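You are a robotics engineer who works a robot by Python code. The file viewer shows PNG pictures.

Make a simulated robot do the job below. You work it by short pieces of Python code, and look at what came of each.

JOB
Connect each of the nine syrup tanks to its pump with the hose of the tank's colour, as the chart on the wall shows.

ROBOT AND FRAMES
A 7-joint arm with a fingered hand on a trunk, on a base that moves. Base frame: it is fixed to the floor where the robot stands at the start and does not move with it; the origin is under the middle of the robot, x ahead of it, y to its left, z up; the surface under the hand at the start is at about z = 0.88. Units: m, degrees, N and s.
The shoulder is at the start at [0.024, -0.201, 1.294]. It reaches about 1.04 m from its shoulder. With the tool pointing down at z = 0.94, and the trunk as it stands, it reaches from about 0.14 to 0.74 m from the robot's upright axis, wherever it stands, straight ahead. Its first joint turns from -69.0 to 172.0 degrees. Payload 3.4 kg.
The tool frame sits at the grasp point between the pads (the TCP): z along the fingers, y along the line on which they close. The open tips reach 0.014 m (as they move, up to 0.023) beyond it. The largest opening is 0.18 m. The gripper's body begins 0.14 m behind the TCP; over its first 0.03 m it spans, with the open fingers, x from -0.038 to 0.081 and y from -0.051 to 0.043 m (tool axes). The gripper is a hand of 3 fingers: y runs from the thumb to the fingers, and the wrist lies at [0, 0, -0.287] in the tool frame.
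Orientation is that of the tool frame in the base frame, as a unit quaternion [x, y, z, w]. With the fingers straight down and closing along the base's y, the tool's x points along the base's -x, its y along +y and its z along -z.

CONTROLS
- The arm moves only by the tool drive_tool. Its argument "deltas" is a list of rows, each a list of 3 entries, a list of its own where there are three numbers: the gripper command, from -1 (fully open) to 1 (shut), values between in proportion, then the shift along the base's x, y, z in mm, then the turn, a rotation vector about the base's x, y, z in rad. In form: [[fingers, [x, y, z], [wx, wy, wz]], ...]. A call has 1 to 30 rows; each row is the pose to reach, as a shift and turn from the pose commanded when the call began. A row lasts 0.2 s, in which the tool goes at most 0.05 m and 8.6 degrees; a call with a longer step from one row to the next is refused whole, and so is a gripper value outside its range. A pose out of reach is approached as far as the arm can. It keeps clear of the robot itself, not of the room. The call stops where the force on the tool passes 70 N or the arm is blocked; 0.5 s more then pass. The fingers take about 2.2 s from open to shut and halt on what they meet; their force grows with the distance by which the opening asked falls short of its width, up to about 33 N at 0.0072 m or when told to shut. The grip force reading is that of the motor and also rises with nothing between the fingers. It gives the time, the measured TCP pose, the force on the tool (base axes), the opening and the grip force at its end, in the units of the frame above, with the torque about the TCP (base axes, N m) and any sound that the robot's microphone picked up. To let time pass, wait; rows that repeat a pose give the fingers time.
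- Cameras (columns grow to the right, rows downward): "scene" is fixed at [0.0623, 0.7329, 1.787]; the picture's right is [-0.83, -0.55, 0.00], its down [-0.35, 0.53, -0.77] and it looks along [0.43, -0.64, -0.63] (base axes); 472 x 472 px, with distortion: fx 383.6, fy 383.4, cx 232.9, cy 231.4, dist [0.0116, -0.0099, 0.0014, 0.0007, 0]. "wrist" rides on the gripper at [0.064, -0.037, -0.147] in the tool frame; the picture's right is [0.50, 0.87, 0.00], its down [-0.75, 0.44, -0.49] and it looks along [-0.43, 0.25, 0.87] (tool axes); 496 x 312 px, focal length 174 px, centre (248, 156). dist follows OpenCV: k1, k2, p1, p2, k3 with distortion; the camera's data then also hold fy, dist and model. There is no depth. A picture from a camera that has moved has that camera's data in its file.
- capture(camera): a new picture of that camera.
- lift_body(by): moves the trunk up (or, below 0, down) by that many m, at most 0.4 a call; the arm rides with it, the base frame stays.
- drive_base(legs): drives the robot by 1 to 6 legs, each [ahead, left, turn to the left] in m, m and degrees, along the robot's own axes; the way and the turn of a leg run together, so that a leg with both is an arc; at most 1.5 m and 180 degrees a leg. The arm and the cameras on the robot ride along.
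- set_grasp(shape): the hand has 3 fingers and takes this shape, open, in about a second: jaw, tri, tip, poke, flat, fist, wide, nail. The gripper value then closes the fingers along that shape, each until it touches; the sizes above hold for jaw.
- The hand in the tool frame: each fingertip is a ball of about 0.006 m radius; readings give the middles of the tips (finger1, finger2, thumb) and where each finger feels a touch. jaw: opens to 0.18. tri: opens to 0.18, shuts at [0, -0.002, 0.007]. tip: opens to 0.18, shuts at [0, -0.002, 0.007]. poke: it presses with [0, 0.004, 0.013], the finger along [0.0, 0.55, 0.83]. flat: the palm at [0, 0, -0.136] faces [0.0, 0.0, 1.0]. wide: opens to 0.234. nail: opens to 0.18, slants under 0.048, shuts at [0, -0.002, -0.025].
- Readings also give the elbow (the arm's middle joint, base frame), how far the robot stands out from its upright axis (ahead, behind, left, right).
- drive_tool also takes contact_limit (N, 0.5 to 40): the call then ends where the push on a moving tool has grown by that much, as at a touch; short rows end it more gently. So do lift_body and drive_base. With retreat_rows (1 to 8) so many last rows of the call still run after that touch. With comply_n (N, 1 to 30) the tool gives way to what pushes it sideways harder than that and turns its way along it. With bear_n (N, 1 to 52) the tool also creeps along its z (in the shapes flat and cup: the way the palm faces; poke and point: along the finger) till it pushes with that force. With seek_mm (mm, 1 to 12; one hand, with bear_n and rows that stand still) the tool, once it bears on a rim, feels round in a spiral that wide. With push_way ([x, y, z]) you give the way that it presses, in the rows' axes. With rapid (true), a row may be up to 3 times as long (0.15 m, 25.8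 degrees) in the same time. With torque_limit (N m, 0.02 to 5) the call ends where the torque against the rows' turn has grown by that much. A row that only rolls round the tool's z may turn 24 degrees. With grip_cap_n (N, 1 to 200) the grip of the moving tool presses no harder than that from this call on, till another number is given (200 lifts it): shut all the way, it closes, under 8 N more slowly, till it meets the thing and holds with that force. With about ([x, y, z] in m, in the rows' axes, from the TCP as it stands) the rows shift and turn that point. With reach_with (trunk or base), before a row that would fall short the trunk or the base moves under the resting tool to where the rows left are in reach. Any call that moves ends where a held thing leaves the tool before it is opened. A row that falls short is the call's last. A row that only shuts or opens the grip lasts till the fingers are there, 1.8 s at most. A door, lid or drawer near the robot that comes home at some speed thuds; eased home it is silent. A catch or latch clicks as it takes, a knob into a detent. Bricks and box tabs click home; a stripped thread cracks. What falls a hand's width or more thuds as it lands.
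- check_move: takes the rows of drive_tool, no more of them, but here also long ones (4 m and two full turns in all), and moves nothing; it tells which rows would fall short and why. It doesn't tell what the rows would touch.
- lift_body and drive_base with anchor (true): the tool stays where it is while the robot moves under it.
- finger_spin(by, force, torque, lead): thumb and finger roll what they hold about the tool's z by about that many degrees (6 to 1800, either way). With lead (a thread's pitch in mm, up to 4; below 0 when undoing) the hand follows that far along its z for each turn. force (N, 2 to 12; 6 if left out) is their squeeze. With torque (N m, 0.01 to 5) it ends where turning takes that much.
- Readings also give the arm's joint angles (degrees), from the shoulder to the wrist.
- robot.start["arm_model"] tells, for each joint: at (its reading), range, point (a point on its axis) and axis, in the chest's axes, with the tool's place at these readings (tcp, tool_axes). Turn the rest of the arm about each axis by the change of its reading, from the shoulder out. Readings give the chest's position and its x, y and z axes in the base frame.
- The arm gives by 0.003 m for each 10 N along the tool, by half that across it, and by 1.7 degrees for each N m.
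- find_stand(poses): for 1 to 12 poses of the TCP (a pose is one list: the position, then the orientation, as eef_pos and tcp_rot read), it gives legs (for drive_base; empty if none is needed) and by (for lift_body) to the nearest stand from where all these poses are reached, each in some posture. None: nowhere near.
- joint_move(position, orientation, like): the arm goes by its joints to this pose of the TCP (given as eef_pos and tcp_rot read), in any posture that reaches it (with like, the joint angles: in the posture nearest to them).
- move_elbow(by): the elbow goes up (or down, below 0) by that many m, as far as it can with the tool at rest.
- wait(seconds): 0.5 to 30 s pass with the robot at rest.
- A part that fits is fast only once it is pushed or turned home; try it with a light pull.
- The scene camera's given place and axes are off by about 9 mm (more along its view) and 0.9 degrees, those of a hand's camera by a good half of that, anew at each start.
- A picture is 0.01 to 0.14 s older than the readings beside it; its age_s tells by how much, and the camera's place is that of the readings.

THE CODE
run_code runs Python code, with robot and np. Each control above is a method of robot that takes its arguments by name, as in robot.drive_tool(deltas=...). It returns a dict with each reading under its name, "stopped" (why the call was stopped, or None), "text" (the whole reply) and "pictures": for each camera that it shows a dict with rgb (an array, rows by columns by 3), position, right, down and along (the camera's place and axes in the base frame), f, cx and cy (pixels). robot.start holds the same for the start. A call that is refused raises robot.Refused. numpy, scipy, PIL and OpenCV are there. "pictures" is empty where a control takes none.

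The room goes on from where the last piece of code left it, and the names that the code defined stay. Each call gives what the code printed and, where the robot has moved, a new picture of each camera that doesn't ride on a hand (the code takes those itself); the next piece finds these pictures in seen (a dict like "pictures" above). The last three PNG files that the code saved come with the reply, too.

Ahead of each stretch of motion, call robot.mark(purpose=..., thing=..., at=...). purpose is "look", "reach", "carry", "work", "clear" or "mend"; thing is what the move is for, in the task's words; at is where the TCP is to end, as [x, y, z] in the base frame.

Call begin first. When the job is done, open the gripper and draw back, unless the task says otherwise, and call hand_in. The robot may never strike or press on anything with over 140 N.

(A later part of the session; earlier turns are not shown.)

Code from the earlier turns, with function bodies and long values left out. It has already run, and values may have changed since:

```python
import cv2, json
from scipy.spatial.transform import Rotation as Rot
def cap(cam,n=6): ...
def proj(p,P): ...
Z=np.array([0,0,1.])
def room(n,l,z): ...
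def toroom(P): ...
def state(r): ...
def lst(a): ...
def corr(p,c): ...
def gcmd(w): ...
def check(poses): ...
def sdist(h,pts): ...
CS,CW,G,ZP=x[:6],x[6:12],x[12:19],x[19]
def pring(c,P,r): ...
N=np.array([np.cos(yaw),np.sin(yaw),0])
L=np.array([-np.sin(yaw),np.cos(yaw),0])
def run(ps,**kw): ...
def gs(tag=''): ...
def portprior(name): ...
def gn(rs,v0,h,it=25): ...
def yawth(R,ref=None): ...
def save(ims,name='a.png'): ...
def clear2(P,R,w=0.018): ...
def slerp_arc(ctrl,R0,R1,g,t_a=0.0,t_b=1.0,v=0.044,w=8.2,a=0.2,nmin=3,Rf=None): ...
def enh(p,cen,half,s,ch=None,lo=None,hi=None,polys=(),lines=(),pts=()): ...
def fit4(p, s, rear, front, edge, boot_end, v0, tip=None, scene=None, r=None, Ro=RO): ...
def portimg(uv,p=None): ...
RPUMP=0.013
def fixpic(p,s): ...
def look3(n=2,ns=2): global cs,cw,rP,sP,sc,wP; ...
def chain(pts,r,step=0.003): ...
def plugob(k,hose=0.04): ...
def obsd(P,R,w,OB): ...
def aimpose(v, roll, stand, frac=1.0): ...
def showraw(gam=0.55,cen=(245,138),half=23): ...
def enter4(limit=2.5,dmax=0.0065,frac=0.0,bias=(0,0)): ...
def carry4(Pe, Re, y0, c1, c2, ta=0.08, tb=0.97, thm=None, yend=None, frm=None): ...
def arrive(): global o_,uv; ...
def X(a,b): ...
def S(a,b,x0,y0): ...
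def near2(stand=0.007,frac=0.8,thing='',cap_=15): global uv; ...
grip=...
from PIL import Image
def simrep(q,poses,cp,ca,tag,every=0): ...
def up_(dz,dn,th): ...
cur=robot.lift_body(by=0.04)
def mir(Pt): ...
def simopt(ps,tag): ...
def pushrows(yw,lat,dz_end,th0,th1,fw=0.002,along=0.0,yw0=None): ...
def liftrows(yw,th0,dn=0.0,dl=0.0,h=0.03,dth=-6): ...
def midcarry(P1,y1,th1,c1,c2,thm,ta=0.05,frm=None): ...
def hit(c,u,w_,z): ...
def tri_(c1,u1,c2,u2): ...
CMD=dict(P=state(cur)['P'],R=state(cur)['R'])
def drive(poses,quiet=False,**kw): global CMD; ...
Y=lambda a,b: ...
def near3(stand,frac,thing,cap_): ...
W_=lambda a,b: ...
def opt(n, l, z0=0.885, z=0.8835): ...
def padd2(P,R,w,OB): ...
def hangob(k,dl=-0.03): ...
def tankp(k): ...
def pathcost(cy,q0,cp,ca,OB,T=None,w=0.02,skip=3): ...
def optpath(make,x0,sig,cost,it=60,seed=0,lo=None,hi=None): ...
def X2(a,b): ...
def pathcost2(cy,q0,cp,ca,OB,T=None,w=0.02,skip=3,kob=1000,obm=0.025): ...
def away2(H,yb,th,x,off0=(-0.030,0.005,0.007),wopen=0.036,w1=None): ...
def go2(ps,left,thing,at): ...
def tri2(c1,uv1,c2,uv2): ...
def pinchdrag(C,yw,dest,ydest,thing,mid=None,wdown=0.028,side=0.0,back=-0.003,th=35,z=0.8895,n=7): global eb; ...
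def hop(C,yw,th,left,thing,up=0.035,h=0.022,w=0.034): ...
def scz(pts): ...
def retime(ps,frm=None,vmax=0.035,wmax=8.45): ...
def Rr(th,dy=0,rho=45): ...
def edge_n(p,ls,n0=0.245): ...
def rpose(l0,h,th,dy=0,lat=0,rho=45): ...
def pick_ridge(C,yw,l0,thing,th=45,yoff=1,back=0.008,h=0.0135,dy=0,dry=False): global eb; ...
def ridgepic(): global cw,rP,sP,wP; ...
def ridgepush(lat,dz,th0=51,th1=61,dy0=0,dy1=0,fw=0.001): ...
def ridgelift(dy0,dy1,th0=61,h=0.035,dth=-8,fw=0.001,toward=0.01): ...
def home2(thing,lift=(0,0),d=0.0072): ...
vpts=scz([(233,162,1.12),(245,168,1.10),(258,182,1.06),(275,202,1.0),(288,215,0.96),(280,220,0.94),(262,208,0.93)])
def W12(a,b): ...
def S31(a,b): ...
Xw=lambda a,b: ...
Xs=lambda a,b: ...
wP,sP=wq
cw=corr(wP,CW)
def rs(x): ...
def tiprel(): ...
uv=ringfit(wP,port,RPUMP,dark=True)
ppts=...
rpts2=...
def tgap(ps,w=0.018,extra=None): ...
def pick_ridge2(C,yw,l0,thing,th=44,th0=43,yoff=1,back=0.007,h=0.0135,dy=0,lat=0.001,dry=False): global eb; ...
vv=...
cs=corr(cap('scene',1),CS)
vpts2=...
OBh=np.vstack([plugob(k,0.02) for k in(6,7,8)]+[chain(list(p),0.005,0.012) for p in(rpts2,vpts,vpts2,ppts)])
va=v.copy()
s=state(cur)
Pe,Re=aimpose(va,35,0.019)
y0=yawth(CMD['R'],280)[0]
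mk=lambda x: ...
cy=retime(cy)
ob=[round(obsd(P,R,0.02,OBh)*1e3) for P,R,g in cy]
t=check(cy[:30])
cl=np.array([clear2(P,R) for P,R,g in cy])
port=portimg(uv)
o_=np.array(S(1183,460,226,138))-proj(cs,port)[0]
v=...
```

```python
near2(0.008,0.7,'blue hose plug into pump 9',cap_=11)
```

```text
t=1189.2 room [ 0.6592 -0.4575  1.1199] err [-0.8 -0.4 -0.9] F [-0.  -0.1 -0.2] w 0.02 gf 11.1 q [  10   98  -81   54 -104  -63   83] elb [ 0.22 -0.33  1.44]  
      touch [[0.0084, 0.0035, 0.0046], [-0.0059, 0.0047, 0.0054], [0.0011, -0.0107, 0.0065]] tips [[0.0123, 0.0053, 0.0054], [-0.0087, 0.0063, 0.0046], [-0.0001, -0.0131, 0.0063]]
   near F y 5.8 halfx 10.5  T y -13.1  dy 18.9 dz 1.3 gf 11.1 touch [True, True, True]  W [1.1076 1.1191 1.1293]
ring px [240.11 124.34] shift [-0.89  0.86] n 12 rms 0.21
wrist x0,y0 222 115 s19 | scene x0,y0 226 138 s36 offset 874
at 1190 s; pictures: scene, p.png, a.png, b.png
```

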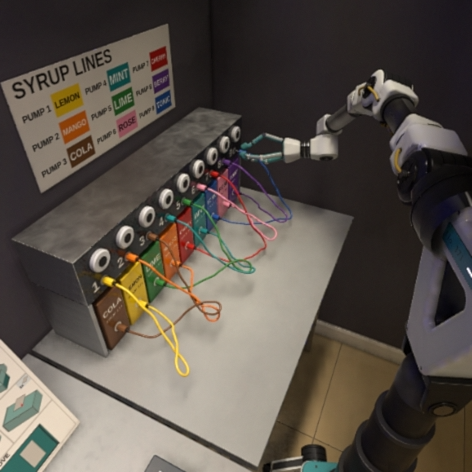

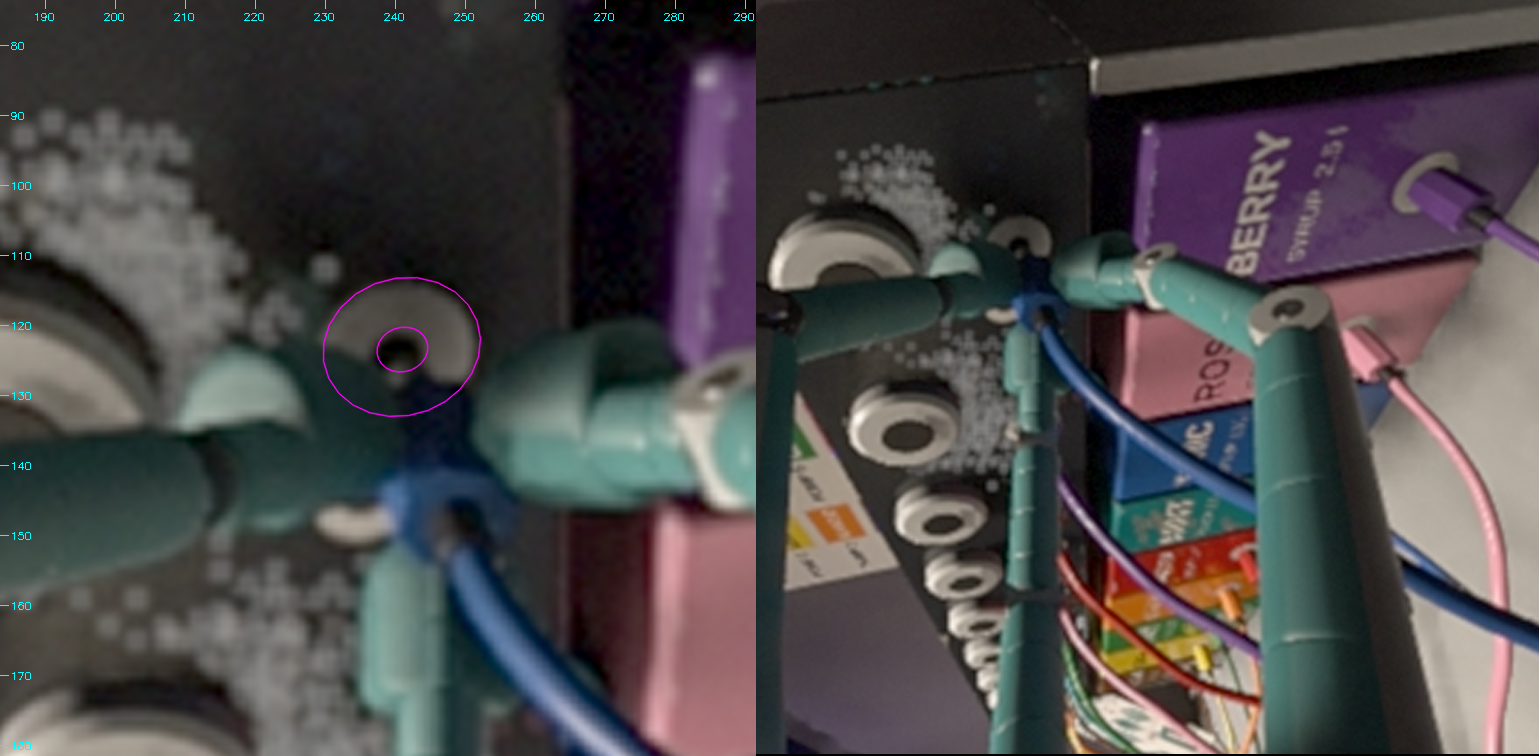

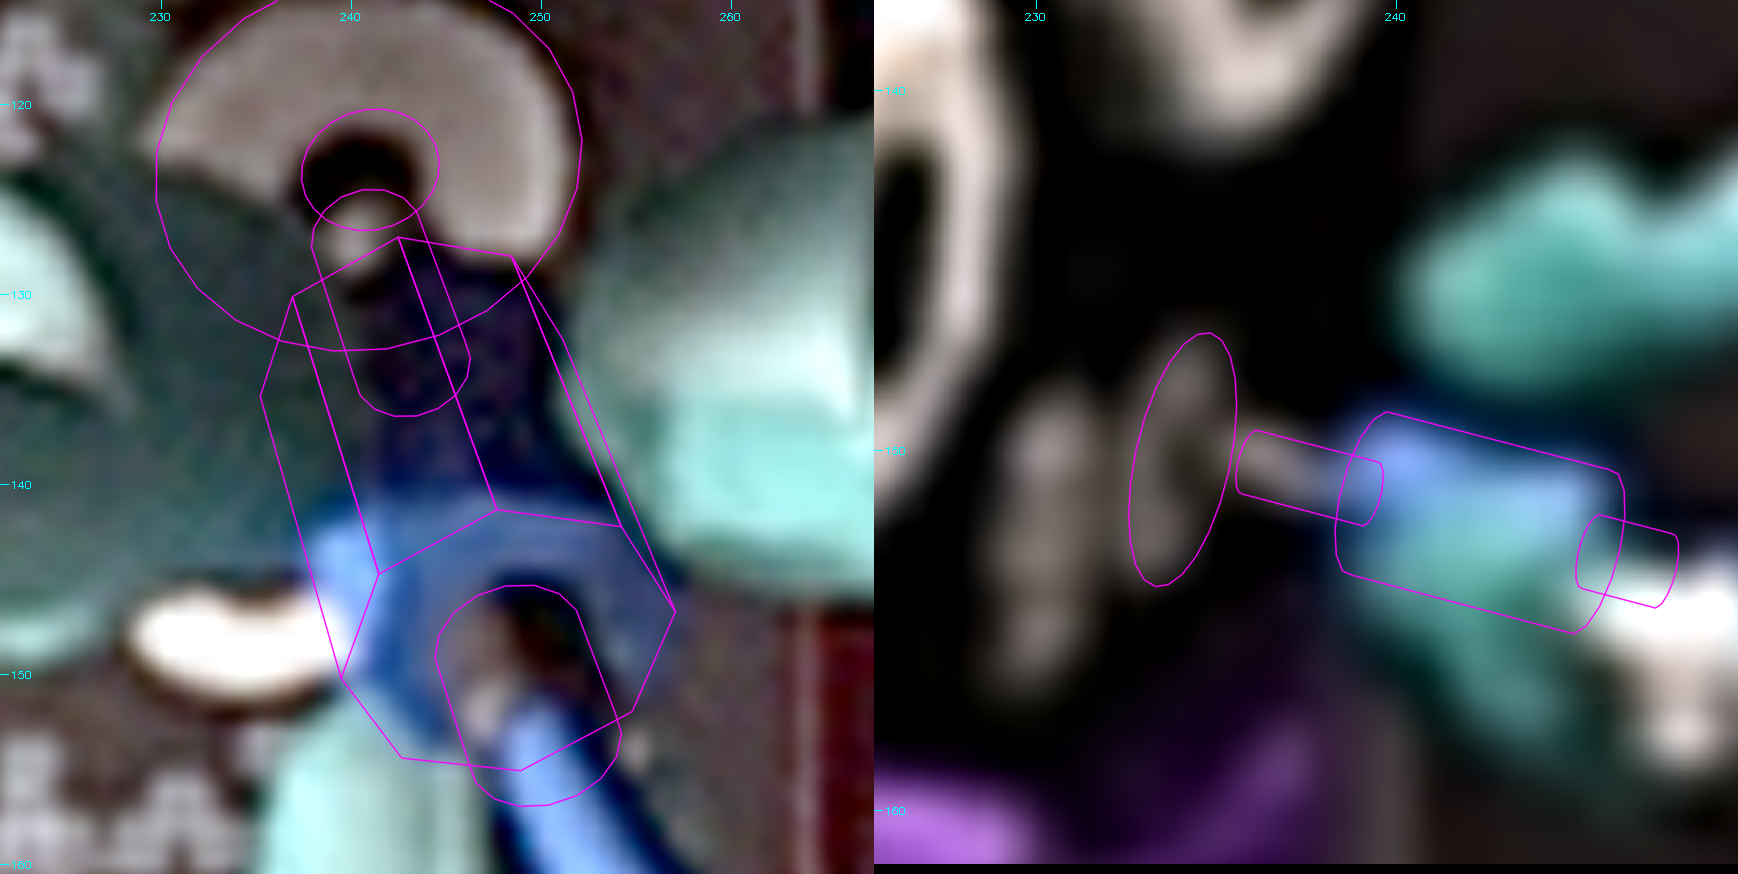

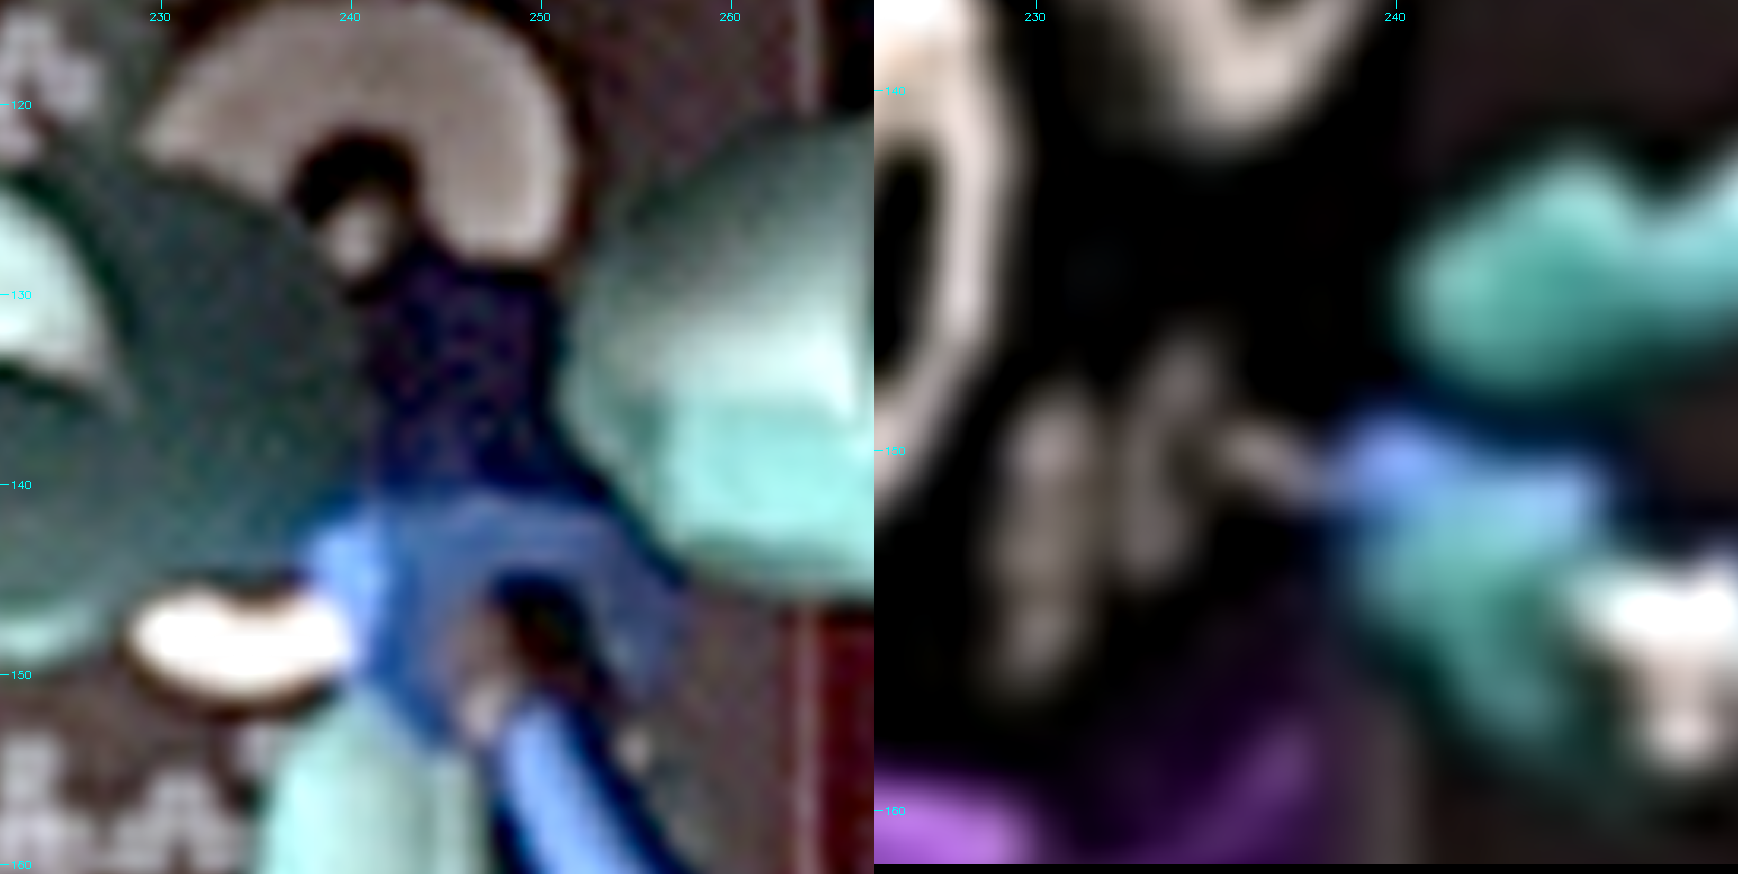

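```python
print(uv,X(357,187))
ring_pts=np.array([X(*p) for p in[(140,135),(175,75),(240,25),(470,8),(535,60),(575,160),(560,250)]])
def rs(x): return sdist(pring(cw,port+room(0,x[0],x[1]),RPUMP).astype(np.float32),ring_pts)/0.3
x,res,S_=gn(rs,[0,0],[2e-4,2e-4],it=10);print(x*1e3,res.round(1),proj(cw,port+room(0,*x))[0])
uv=0.5*(np.array(uv)+proj(cw,port+room(0,*x))[0]);port=portimg(uv);print(toroom(port).round(4))
o_=np.array(S(1183,460,226,138))-proj(cs,port)[0];print(o_)
v=fit4(wP,sP,{0:X(355,675),1:X(388,555),2:X(490,492),3:X(607,503),4:X(682,600)},{2:X(415,232),3:X(535,268)},[X(300,560),X(425,750),X(555,310),X(660,690)],X(540,715),v,tip=X(382,250),scene=lambda C,d:list((proj(cs,C+0.0195*d)[0]+o_-S(1285,465,226,138))/0.5)+list((proj(cs,C-0.0124*d)[0]+o_-S(1595,535,226,138))/0.8))
showraw()
```

```text
[240.1101 124.3379] (240.28947368421052, 124.34210526315789)
[0.5174 0.7988] [ 2.1  1.3 -0.2 -0.2 -0.3  1.2  2.7] [240.3508 123.9714]
[ 0.701  -0.4559  1.121 ]
[-1.0272  0.3524]
v [  0.001   -0.0019   0.0087  75.0571   1.9623 -59.7402] sd [0.4 0.3 1.  0.6 0.6 1.4] 
res [-1.  -1.  -0.8  0.3  0.7  0.   1.7  0.8 -0.2 -0.1 -0.8  1.1 -1.6 -1.1  2.3 -0.1 -0.   1.8  0.5  1.1  0.7  0.4  0.8  1.7 -0.1  0.8 -0.2 -0.7  0.1  1.3]
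along [-4.7 -6.5  0.5] above [-6.1 -6.8 11.5] side [ 10.3 -10.7  -2.3] tip px [241.9 127.8] dir [0.999 0.047 0.014] tip rel [-6.9  0.7 -0.7]
wrist x0,y0 222 115 s19 | scene x0,y0 226 138 s36 offset 874
at 1190 s; pictures: a.png, b.png
```

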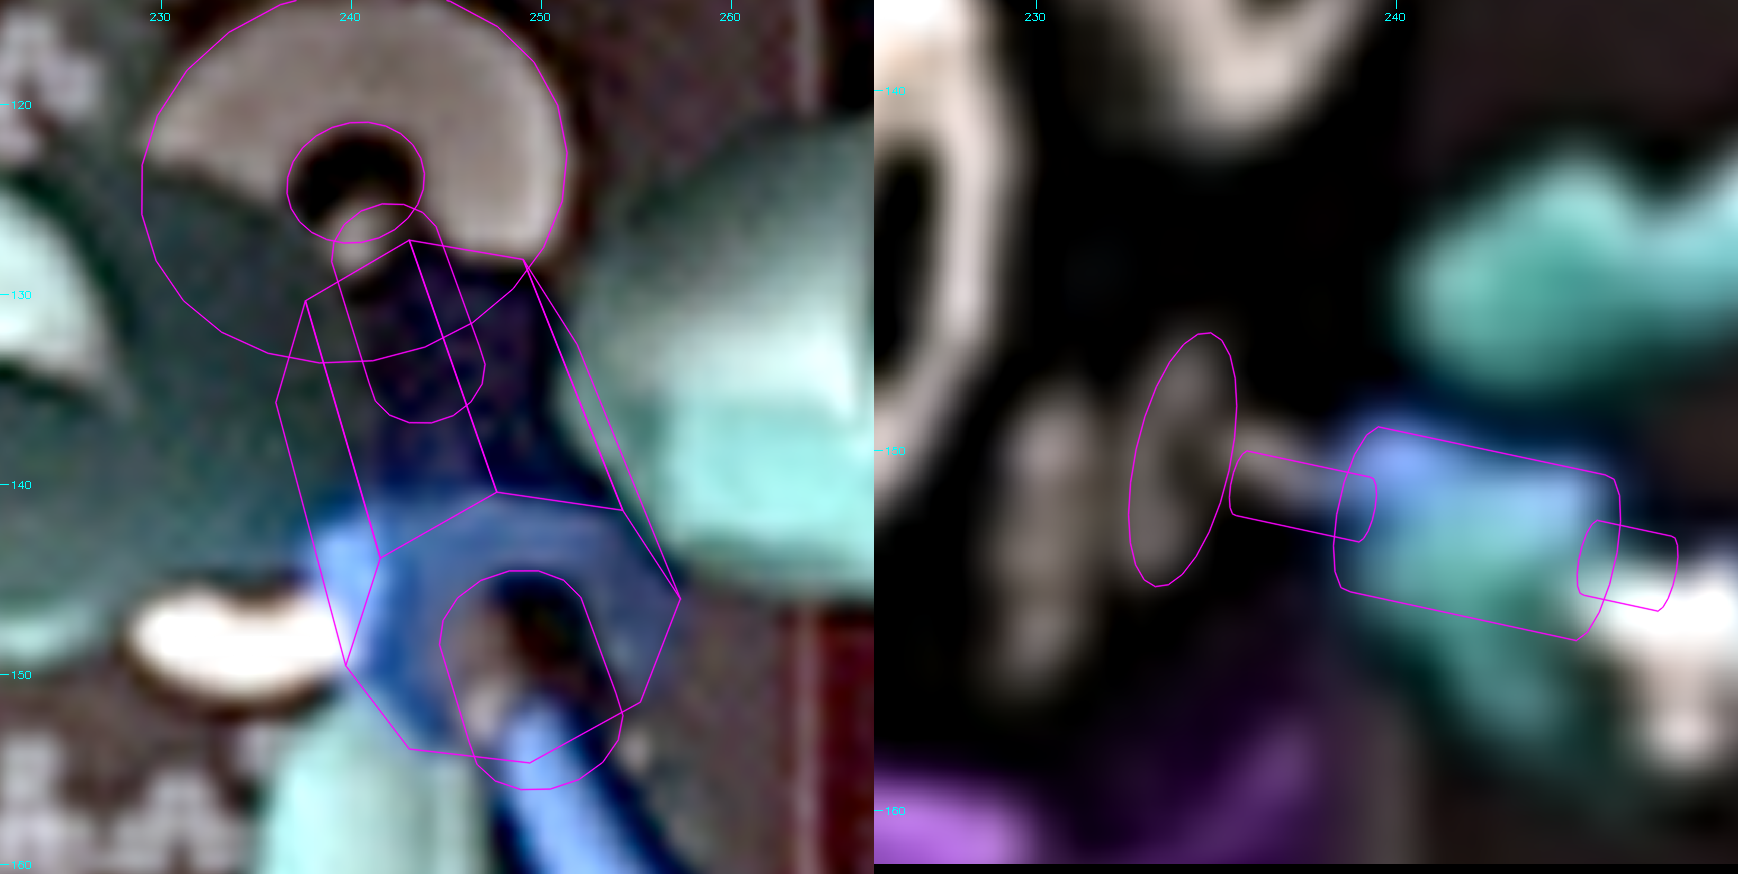

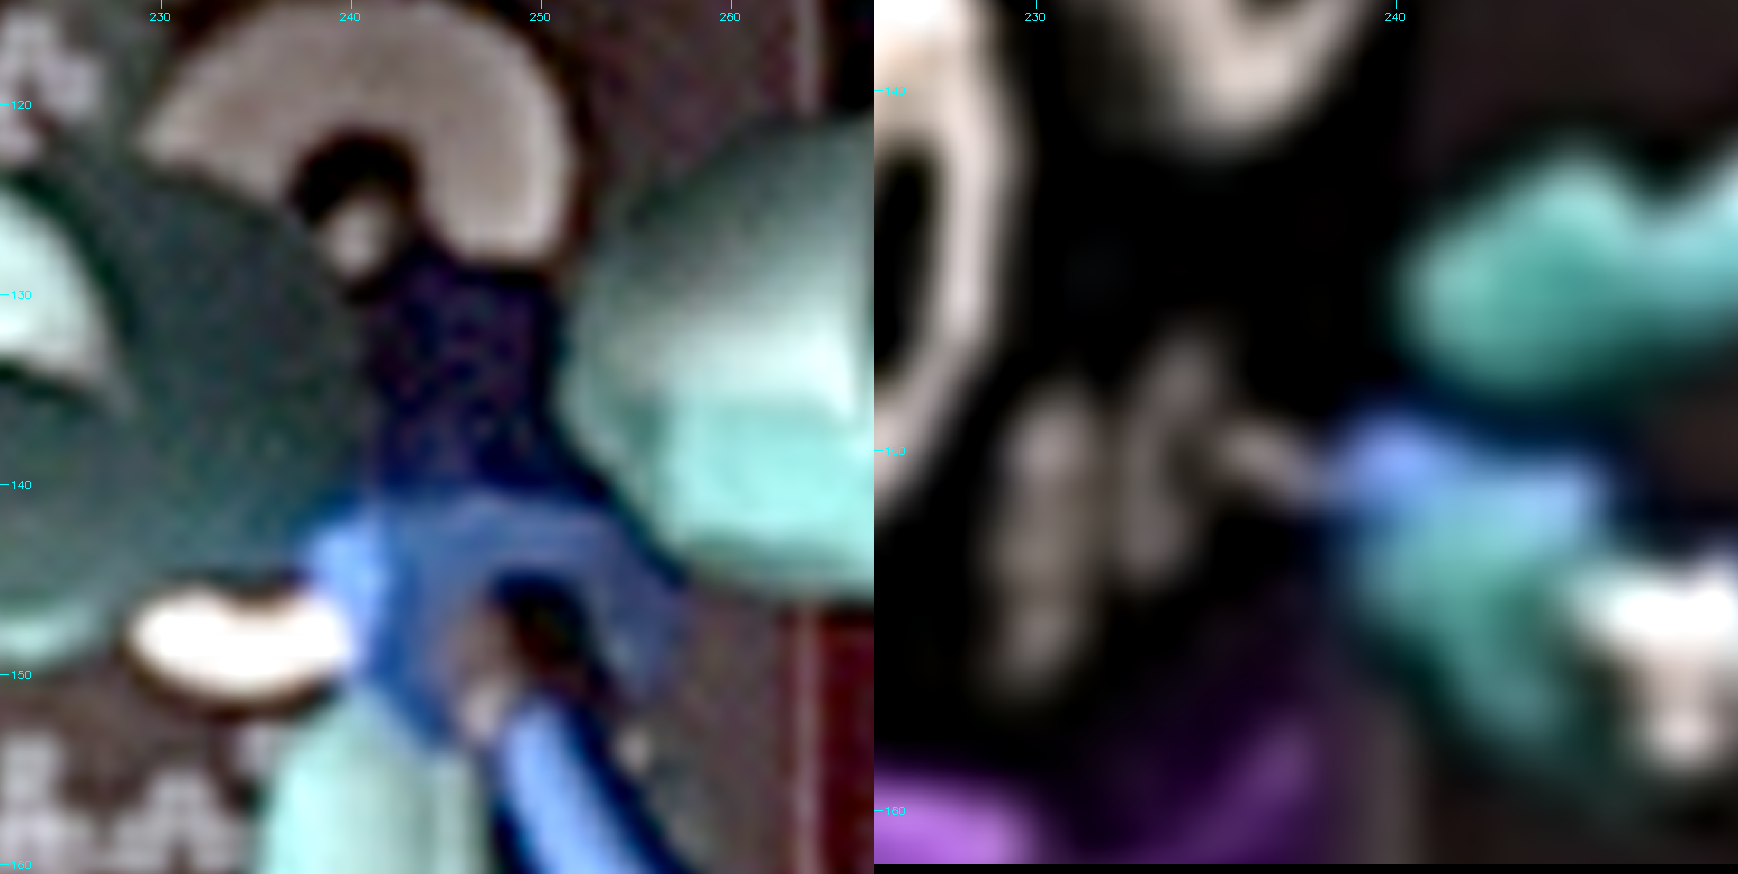

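```python
dep=enter4(limit=2.8,frac=0.4);look3(1,2);showraw()
```

```text
t=1194.0 room [ 0.6698 -0.4565  1.1212] err [-0.3  1.3 -0.3] F [-0.1 -0.5  0.8] w 0.02 gf 10.6 q [  10   98  -79   54 -105  -60   83] elb [ 0.22 -0.33  1.45] STOP stopped in row 5: the force on the tool changed by as much as was asked; th 
      touch [[0.0089, 0.0037, 0.0052], [-0.0053, 0.0049, 0.0044], [0.0006, -0.0084, 0.007]] tips [[0.0122, 0.0058, 0.0054], [-0.0106, 0.0063, 0.0062], [-0.0001, -0.0131, 0.0063]]
in [ 3.7  0.  -0.3]
   entered F y 6.0 halfx 11.4  T y -13.1  dy 19.2 dz 0.5 gf 10.6 touch [True, True, True]  W [1.1085 1.1212 1.1305]
wrist x0,y0 222 115 s19 | scene x0,y0 226 138 s36 offset 874
at 1194 s; pictures: scene, p.png, a.png, b.png
```

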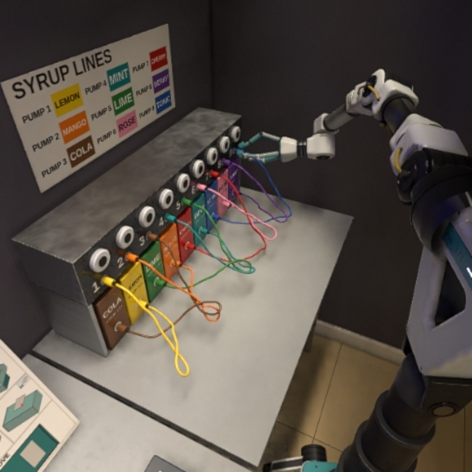

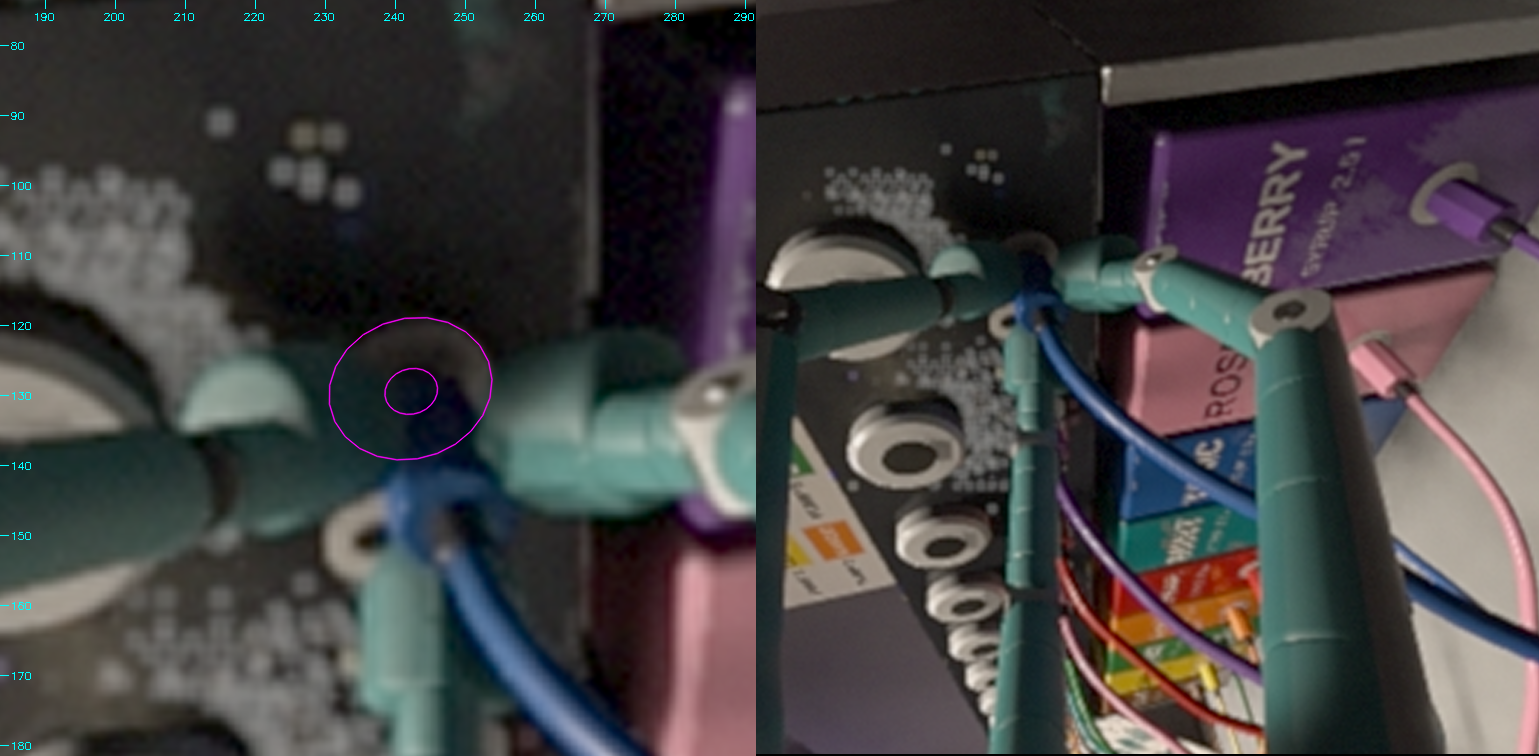

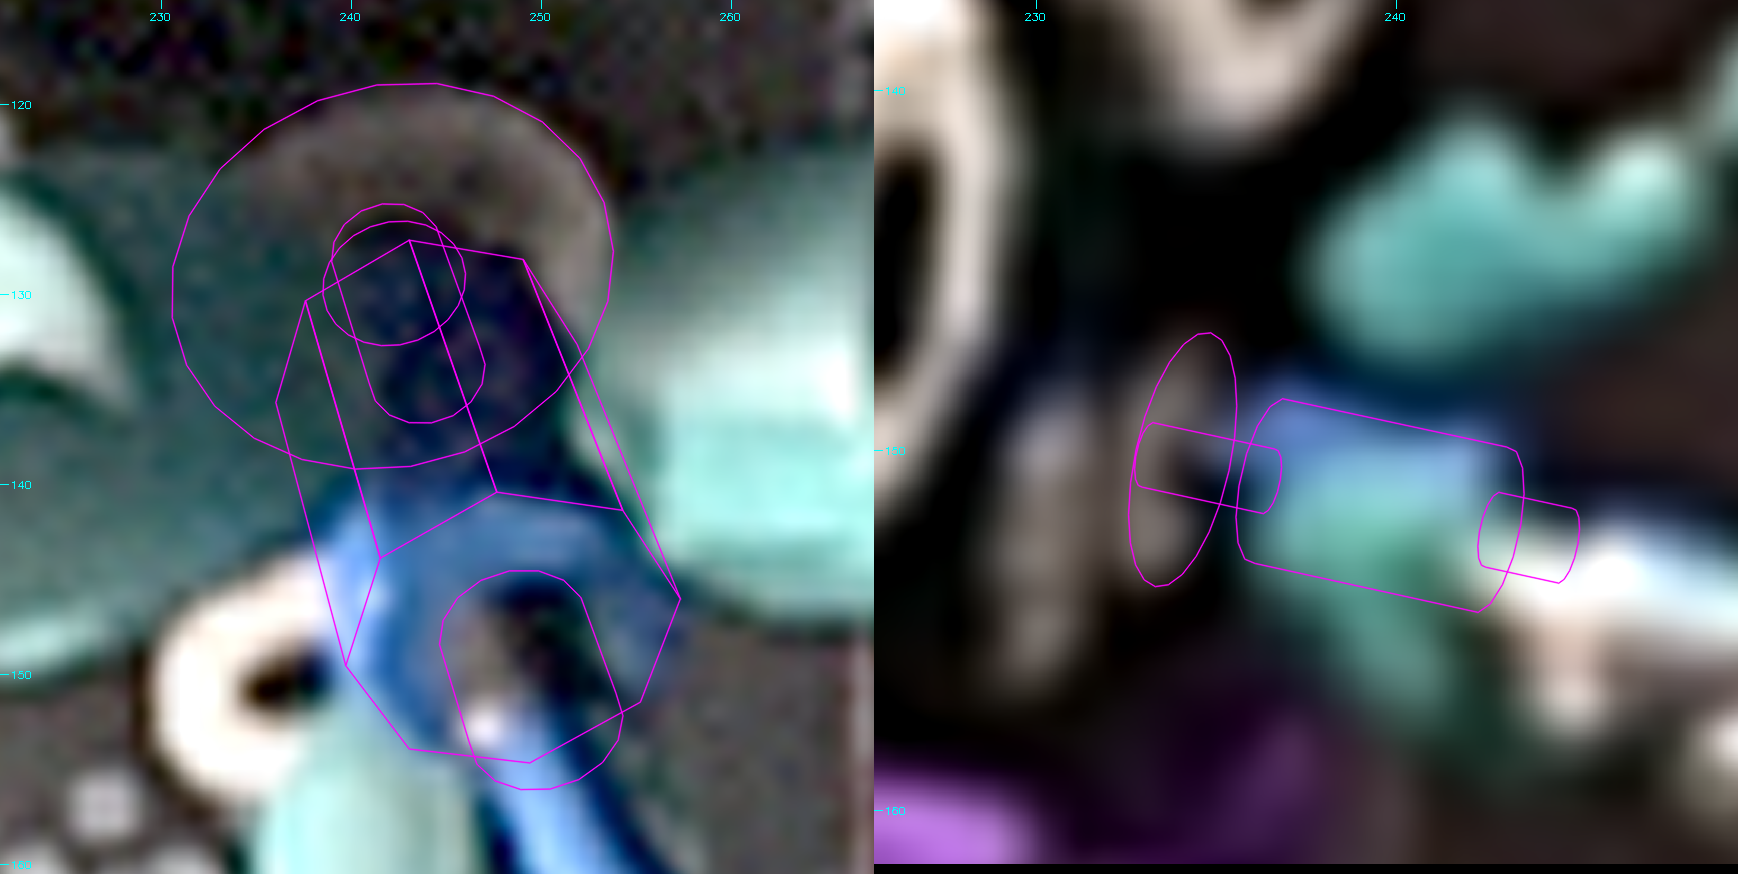

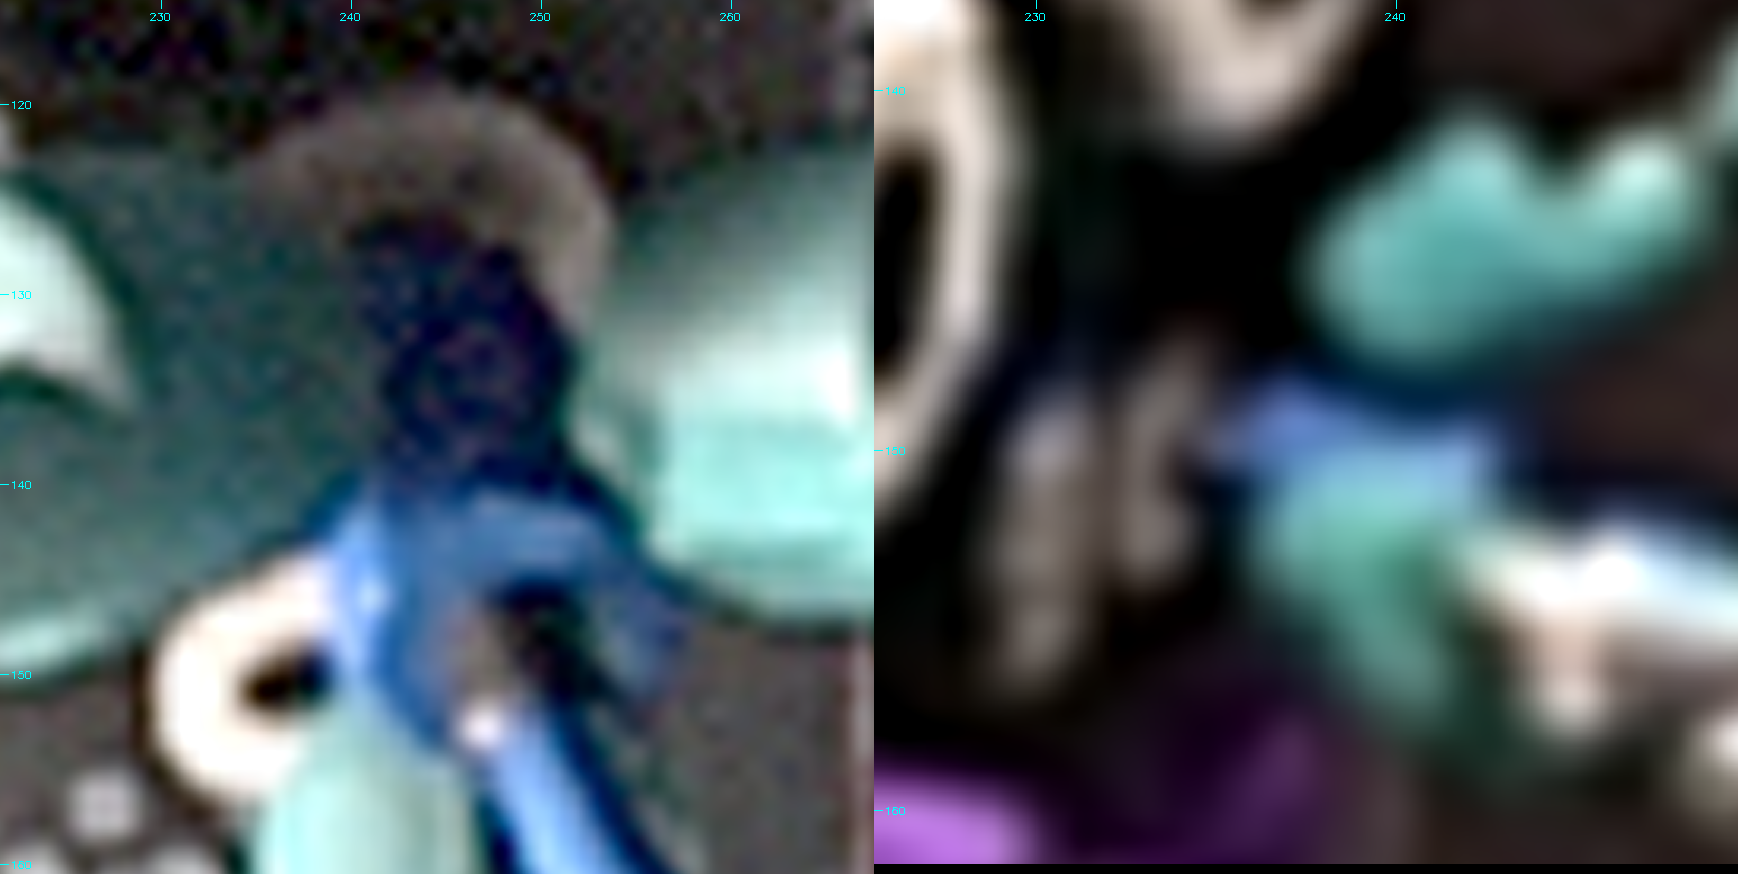

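```python
sn=home2('blue hose plug in pump 9',lift=(-0.0002,0.0004))
```

```text
clear [[0.0136, 0.014], [0.0113, 0.0128], [0.0083, 0.0112], [0.0053, 0.0098], [0.0023, 0.0086]]
t=1196.2 room [ 0.6823 -0.4564  1.1242] err [-8.8  1.6  2.3] F [-14.2   1.8   1.9] w 0.0203 gf 19.2 q [  11   96  -76   51 -110  -57   86] elb [ 0.23 -0.33  1.43]  HEARD snap
      touch [[0.0087, 0.0062, 0.0057], [-0.0051, 0.0055, 0.0057], [0.0012, -0.0071, 0.005]] tips [[0.0119, 0.0078, 0.0056], [-0.0084, 0.0065, 0.0054], [0.0005, -0.0105, 0.0039]]
fingers went [12.4  0.1  3. ] snap
   pressed F y 7.2 halfx 10.2  T y -10.5  dy 17.6 dz -1.6 gf 19.2 touch [True, True, True]  W [1.1101 1.1229 1.1315]
pull: F [8.8 0.7 1.3] went back mm 2.3 None None
   pulled F y 6.2 halfx 10.4  T y -11.3  dy 17.4 dz -1.5 gf 18.3 touch [True, True, True]  W [1.1093 1.1204 1.1299]
True
at 1197 s; pictures: scene, p.png, a.png
```

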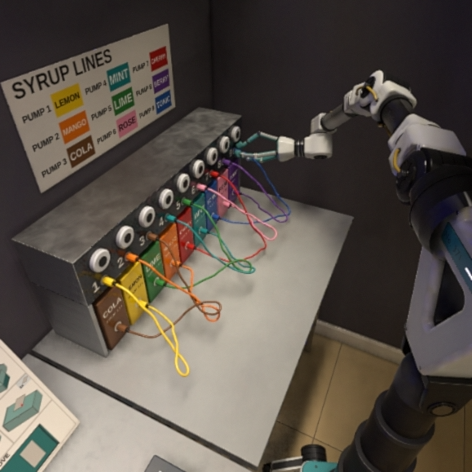

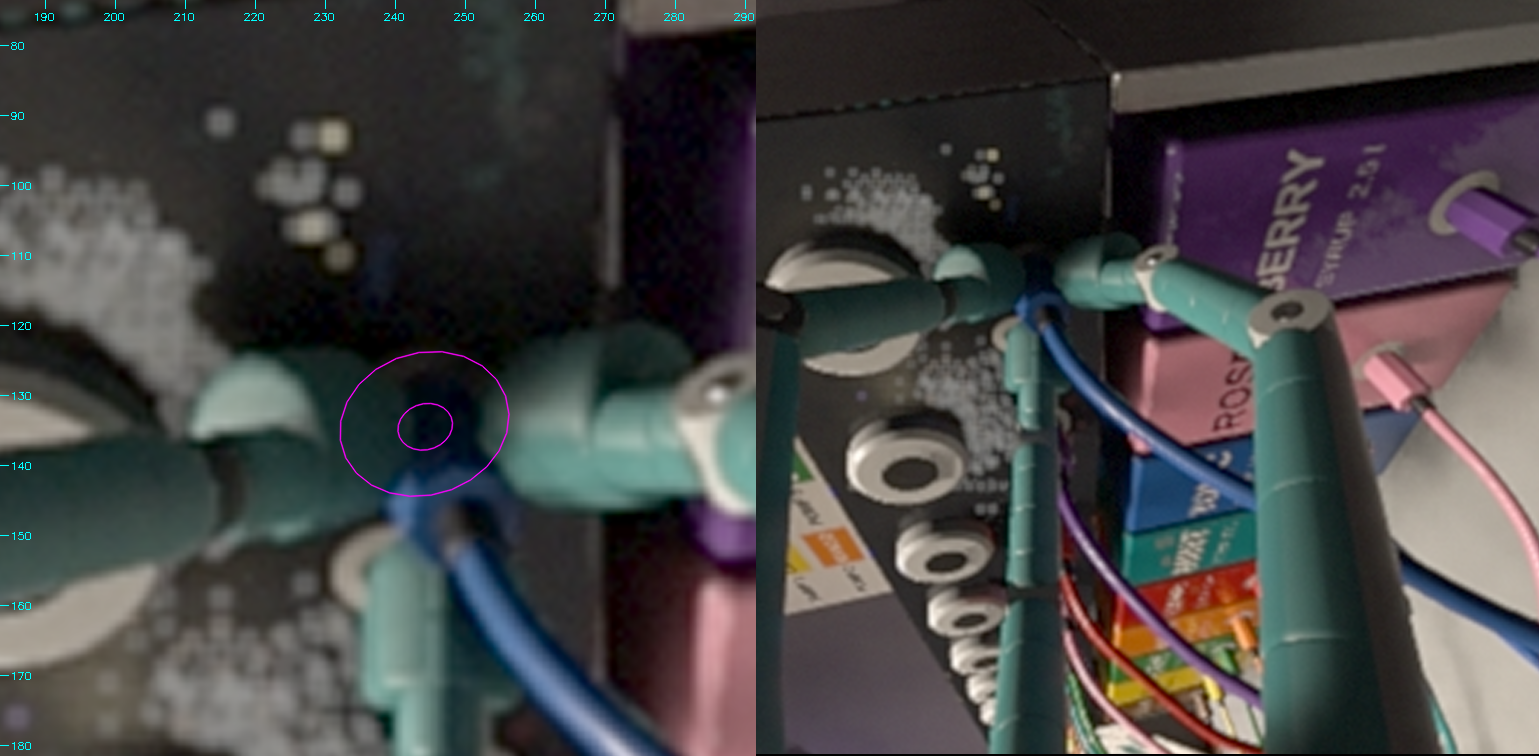

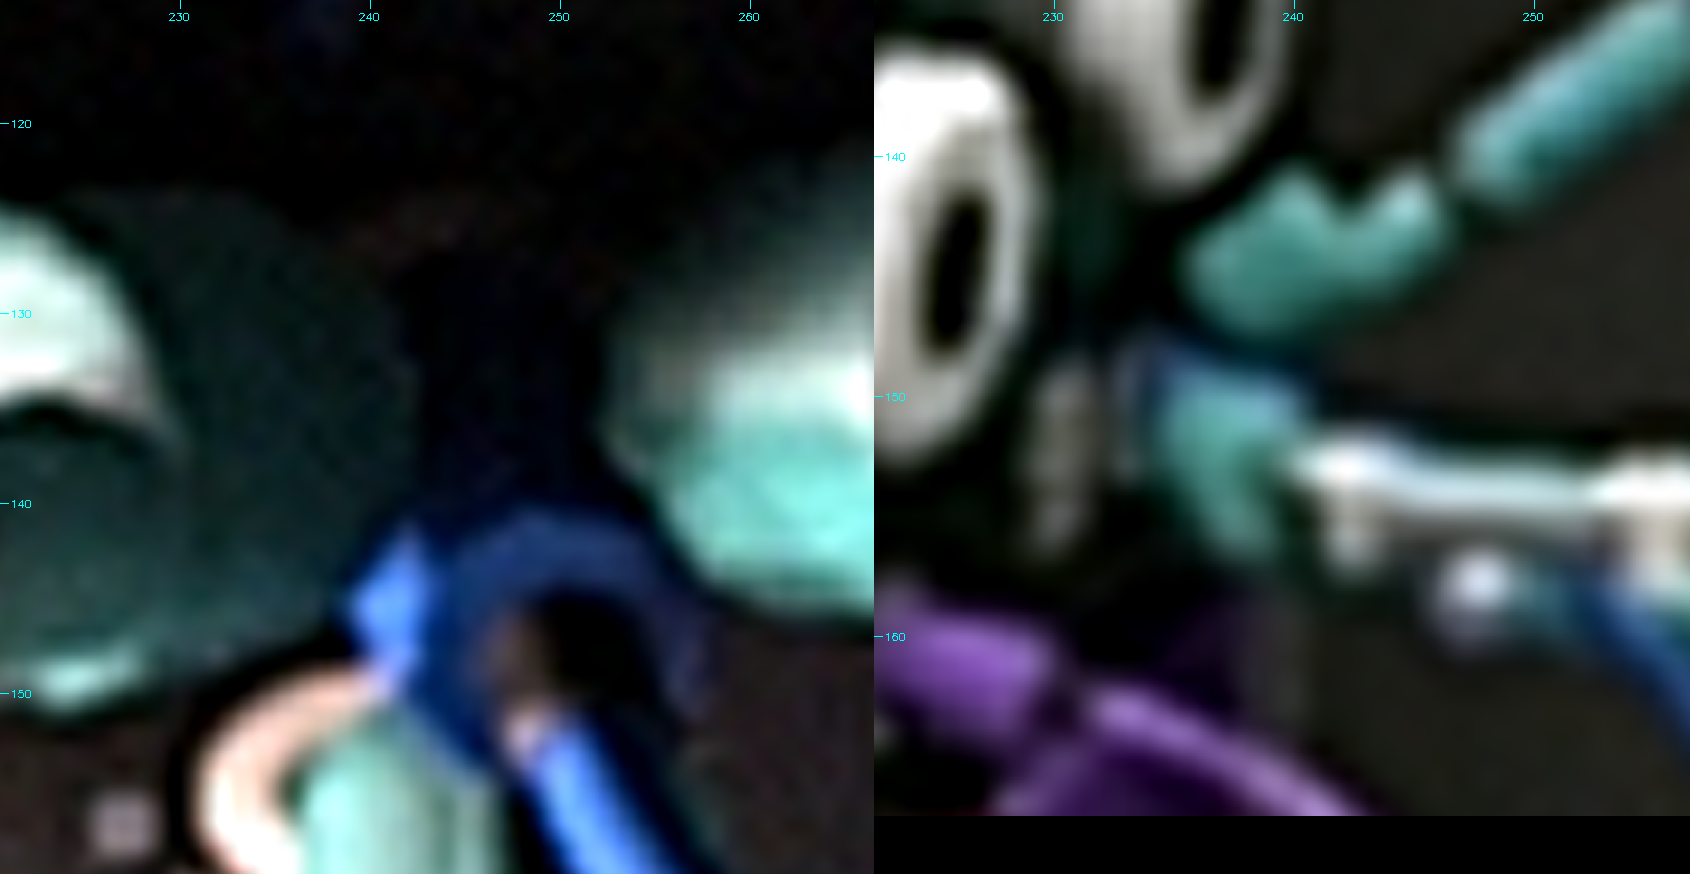

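```python
s=state(cur)
bpts=[port+room(-0.033,0,0),room(0.63,-0.45,1.10),room(0.57,-0.435,1.05),room(0.5,-0.41,0.99),room(0.445,-0.385,0.96)]
OBh=np.vstack([plugob(k,0.02) for k in(6,7,8)]+[chain(list(p),0.005,0.012) for p in(rpts2,vpts,vpts2,ppts,bpts[2:])])
R0=CMD['R'];P0=CMD['P']+((s['P']-CMD['P'])@N)*N;g=gcmd(0.036);P1=P0+room(-0.030,-0.005,0.007)
H=room(0.43,-0.39,1.215);RH=Rot.from_rotvec(Z*np.radians(8)).as_matrix()@Rot.from_rotvec(L*np.radians(8)).as_matrix()@R0
ps=[(P0,R0,g),(P0+0.15*(P1-P0),R0,g),(P0+0.55*(P1-P0),R0,g),(P1,R0,g)]+slerp_arc([P1,P1+room(-0.07,-0.005,0.03),H+room(0.07,-0.03,-0.02),H],R0,RH,lambda t:g+(-1-g)*np.clip((t-0.3)/0.7,0,1),0.1,1.0,v=0.03,w=8,a=0.08,nmin=16)
ps2=ps[:1]+retime(ps[1:],frm=ps[0],vmax=0.025)
wof=lambda g_:0.09*(1-g_)
print(len(ps2),[round(obsd(P,R,wof(g_),OBh)*1e3) for P,R,g_ in ps2]);print(np.array([clear2(P,R,wof(g_)) for P,R,g_ in ps2]).min(0).round(3),np.round(yawth(RH,370)))
t=check(ps2);print(t.split('\nfingertips')[0][:200]);qq=simrep(s['q'],ps2,s['cp'],s['ca'],'out',every=3)
```

```text
16 [25, 27, 31, 40, 51, 60, 71, 74, 79, 87, 98, 111, 124, 135, 141, 144]
[0.002 0.007 0.189 0.062] [376.  72.]
every row is in reach
out end [   5.  124. -104.   89. -102.  -85.   72.] elb [ 0.19 -0.3   1.61] minmarg 23 maxerr 0.000 minelbz 1.43 maxstep 4
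[[  10.   95.  -76.   50. -109.  -59.   86.]
 [   6.   99.  -81.   55. -101.  -65.   83.]
 [   3.  108.  -89.   65.  -96.  -73.   80.]
 [   2.  115.  -95.   76.  -96.  -79.   76.]
 [   3.  121. -101.   85.  -99.  -84.   73.]
 [   5.  124. -104.   89. -102.  -85.   72.]]
at 1197 s; pictures: scene
```

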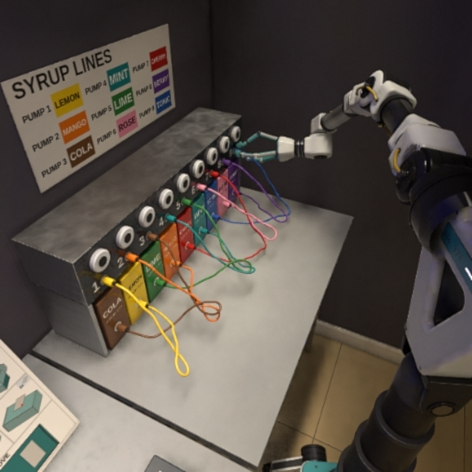

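```python
robot.mark(purpose='clear',thing='blue hose plug in pump 9',at=lst(H))
r=drive(ps2[:1],grip_cap_n=7.5);r=run(ps2[1:])
sc=cap('scene',6);cs=corr(sc,CS);q2=dict(sc);q2['rgb']=255*(sc['rgb']/255)**0.7
save([enh(q2,(195,258),122,5)],'a.png')
wq,_=fixpic(cap('wrist',4),state(cur));im=255*(wq['rgb']/255)**0.65
Image.fromarray(np.clip(cv2.resize(np.rot90(im,-1).copy(),None,fx=3,fy=3,interpolation=cv2.INTER_CUBIC),0,255).astype(np.uint8)).save('b.png')
```

```text
t=1198.1 room [ 0.6793 -0.4566  1.1215] err [-0.6  1.4 -0.4] F [-0.1 -0.6 -0.1] w 0.0252 gf 0.1 q [  10   97  -77   53 -107  -58   84] elb [ 0.23 -0.33  1.44]  
t=1202.6 room [ 0.43   -0.39    1.2138] err [-0.   0.  -1.2] F [-0.6  0.5 -0.2] w 0.18 gf 0.1 q [   6  125 -104   91 -102  -84   71] elb [ 0.18 -0.29  1.62]
at 1203 s; pictures: scene, a.png, b.png
```

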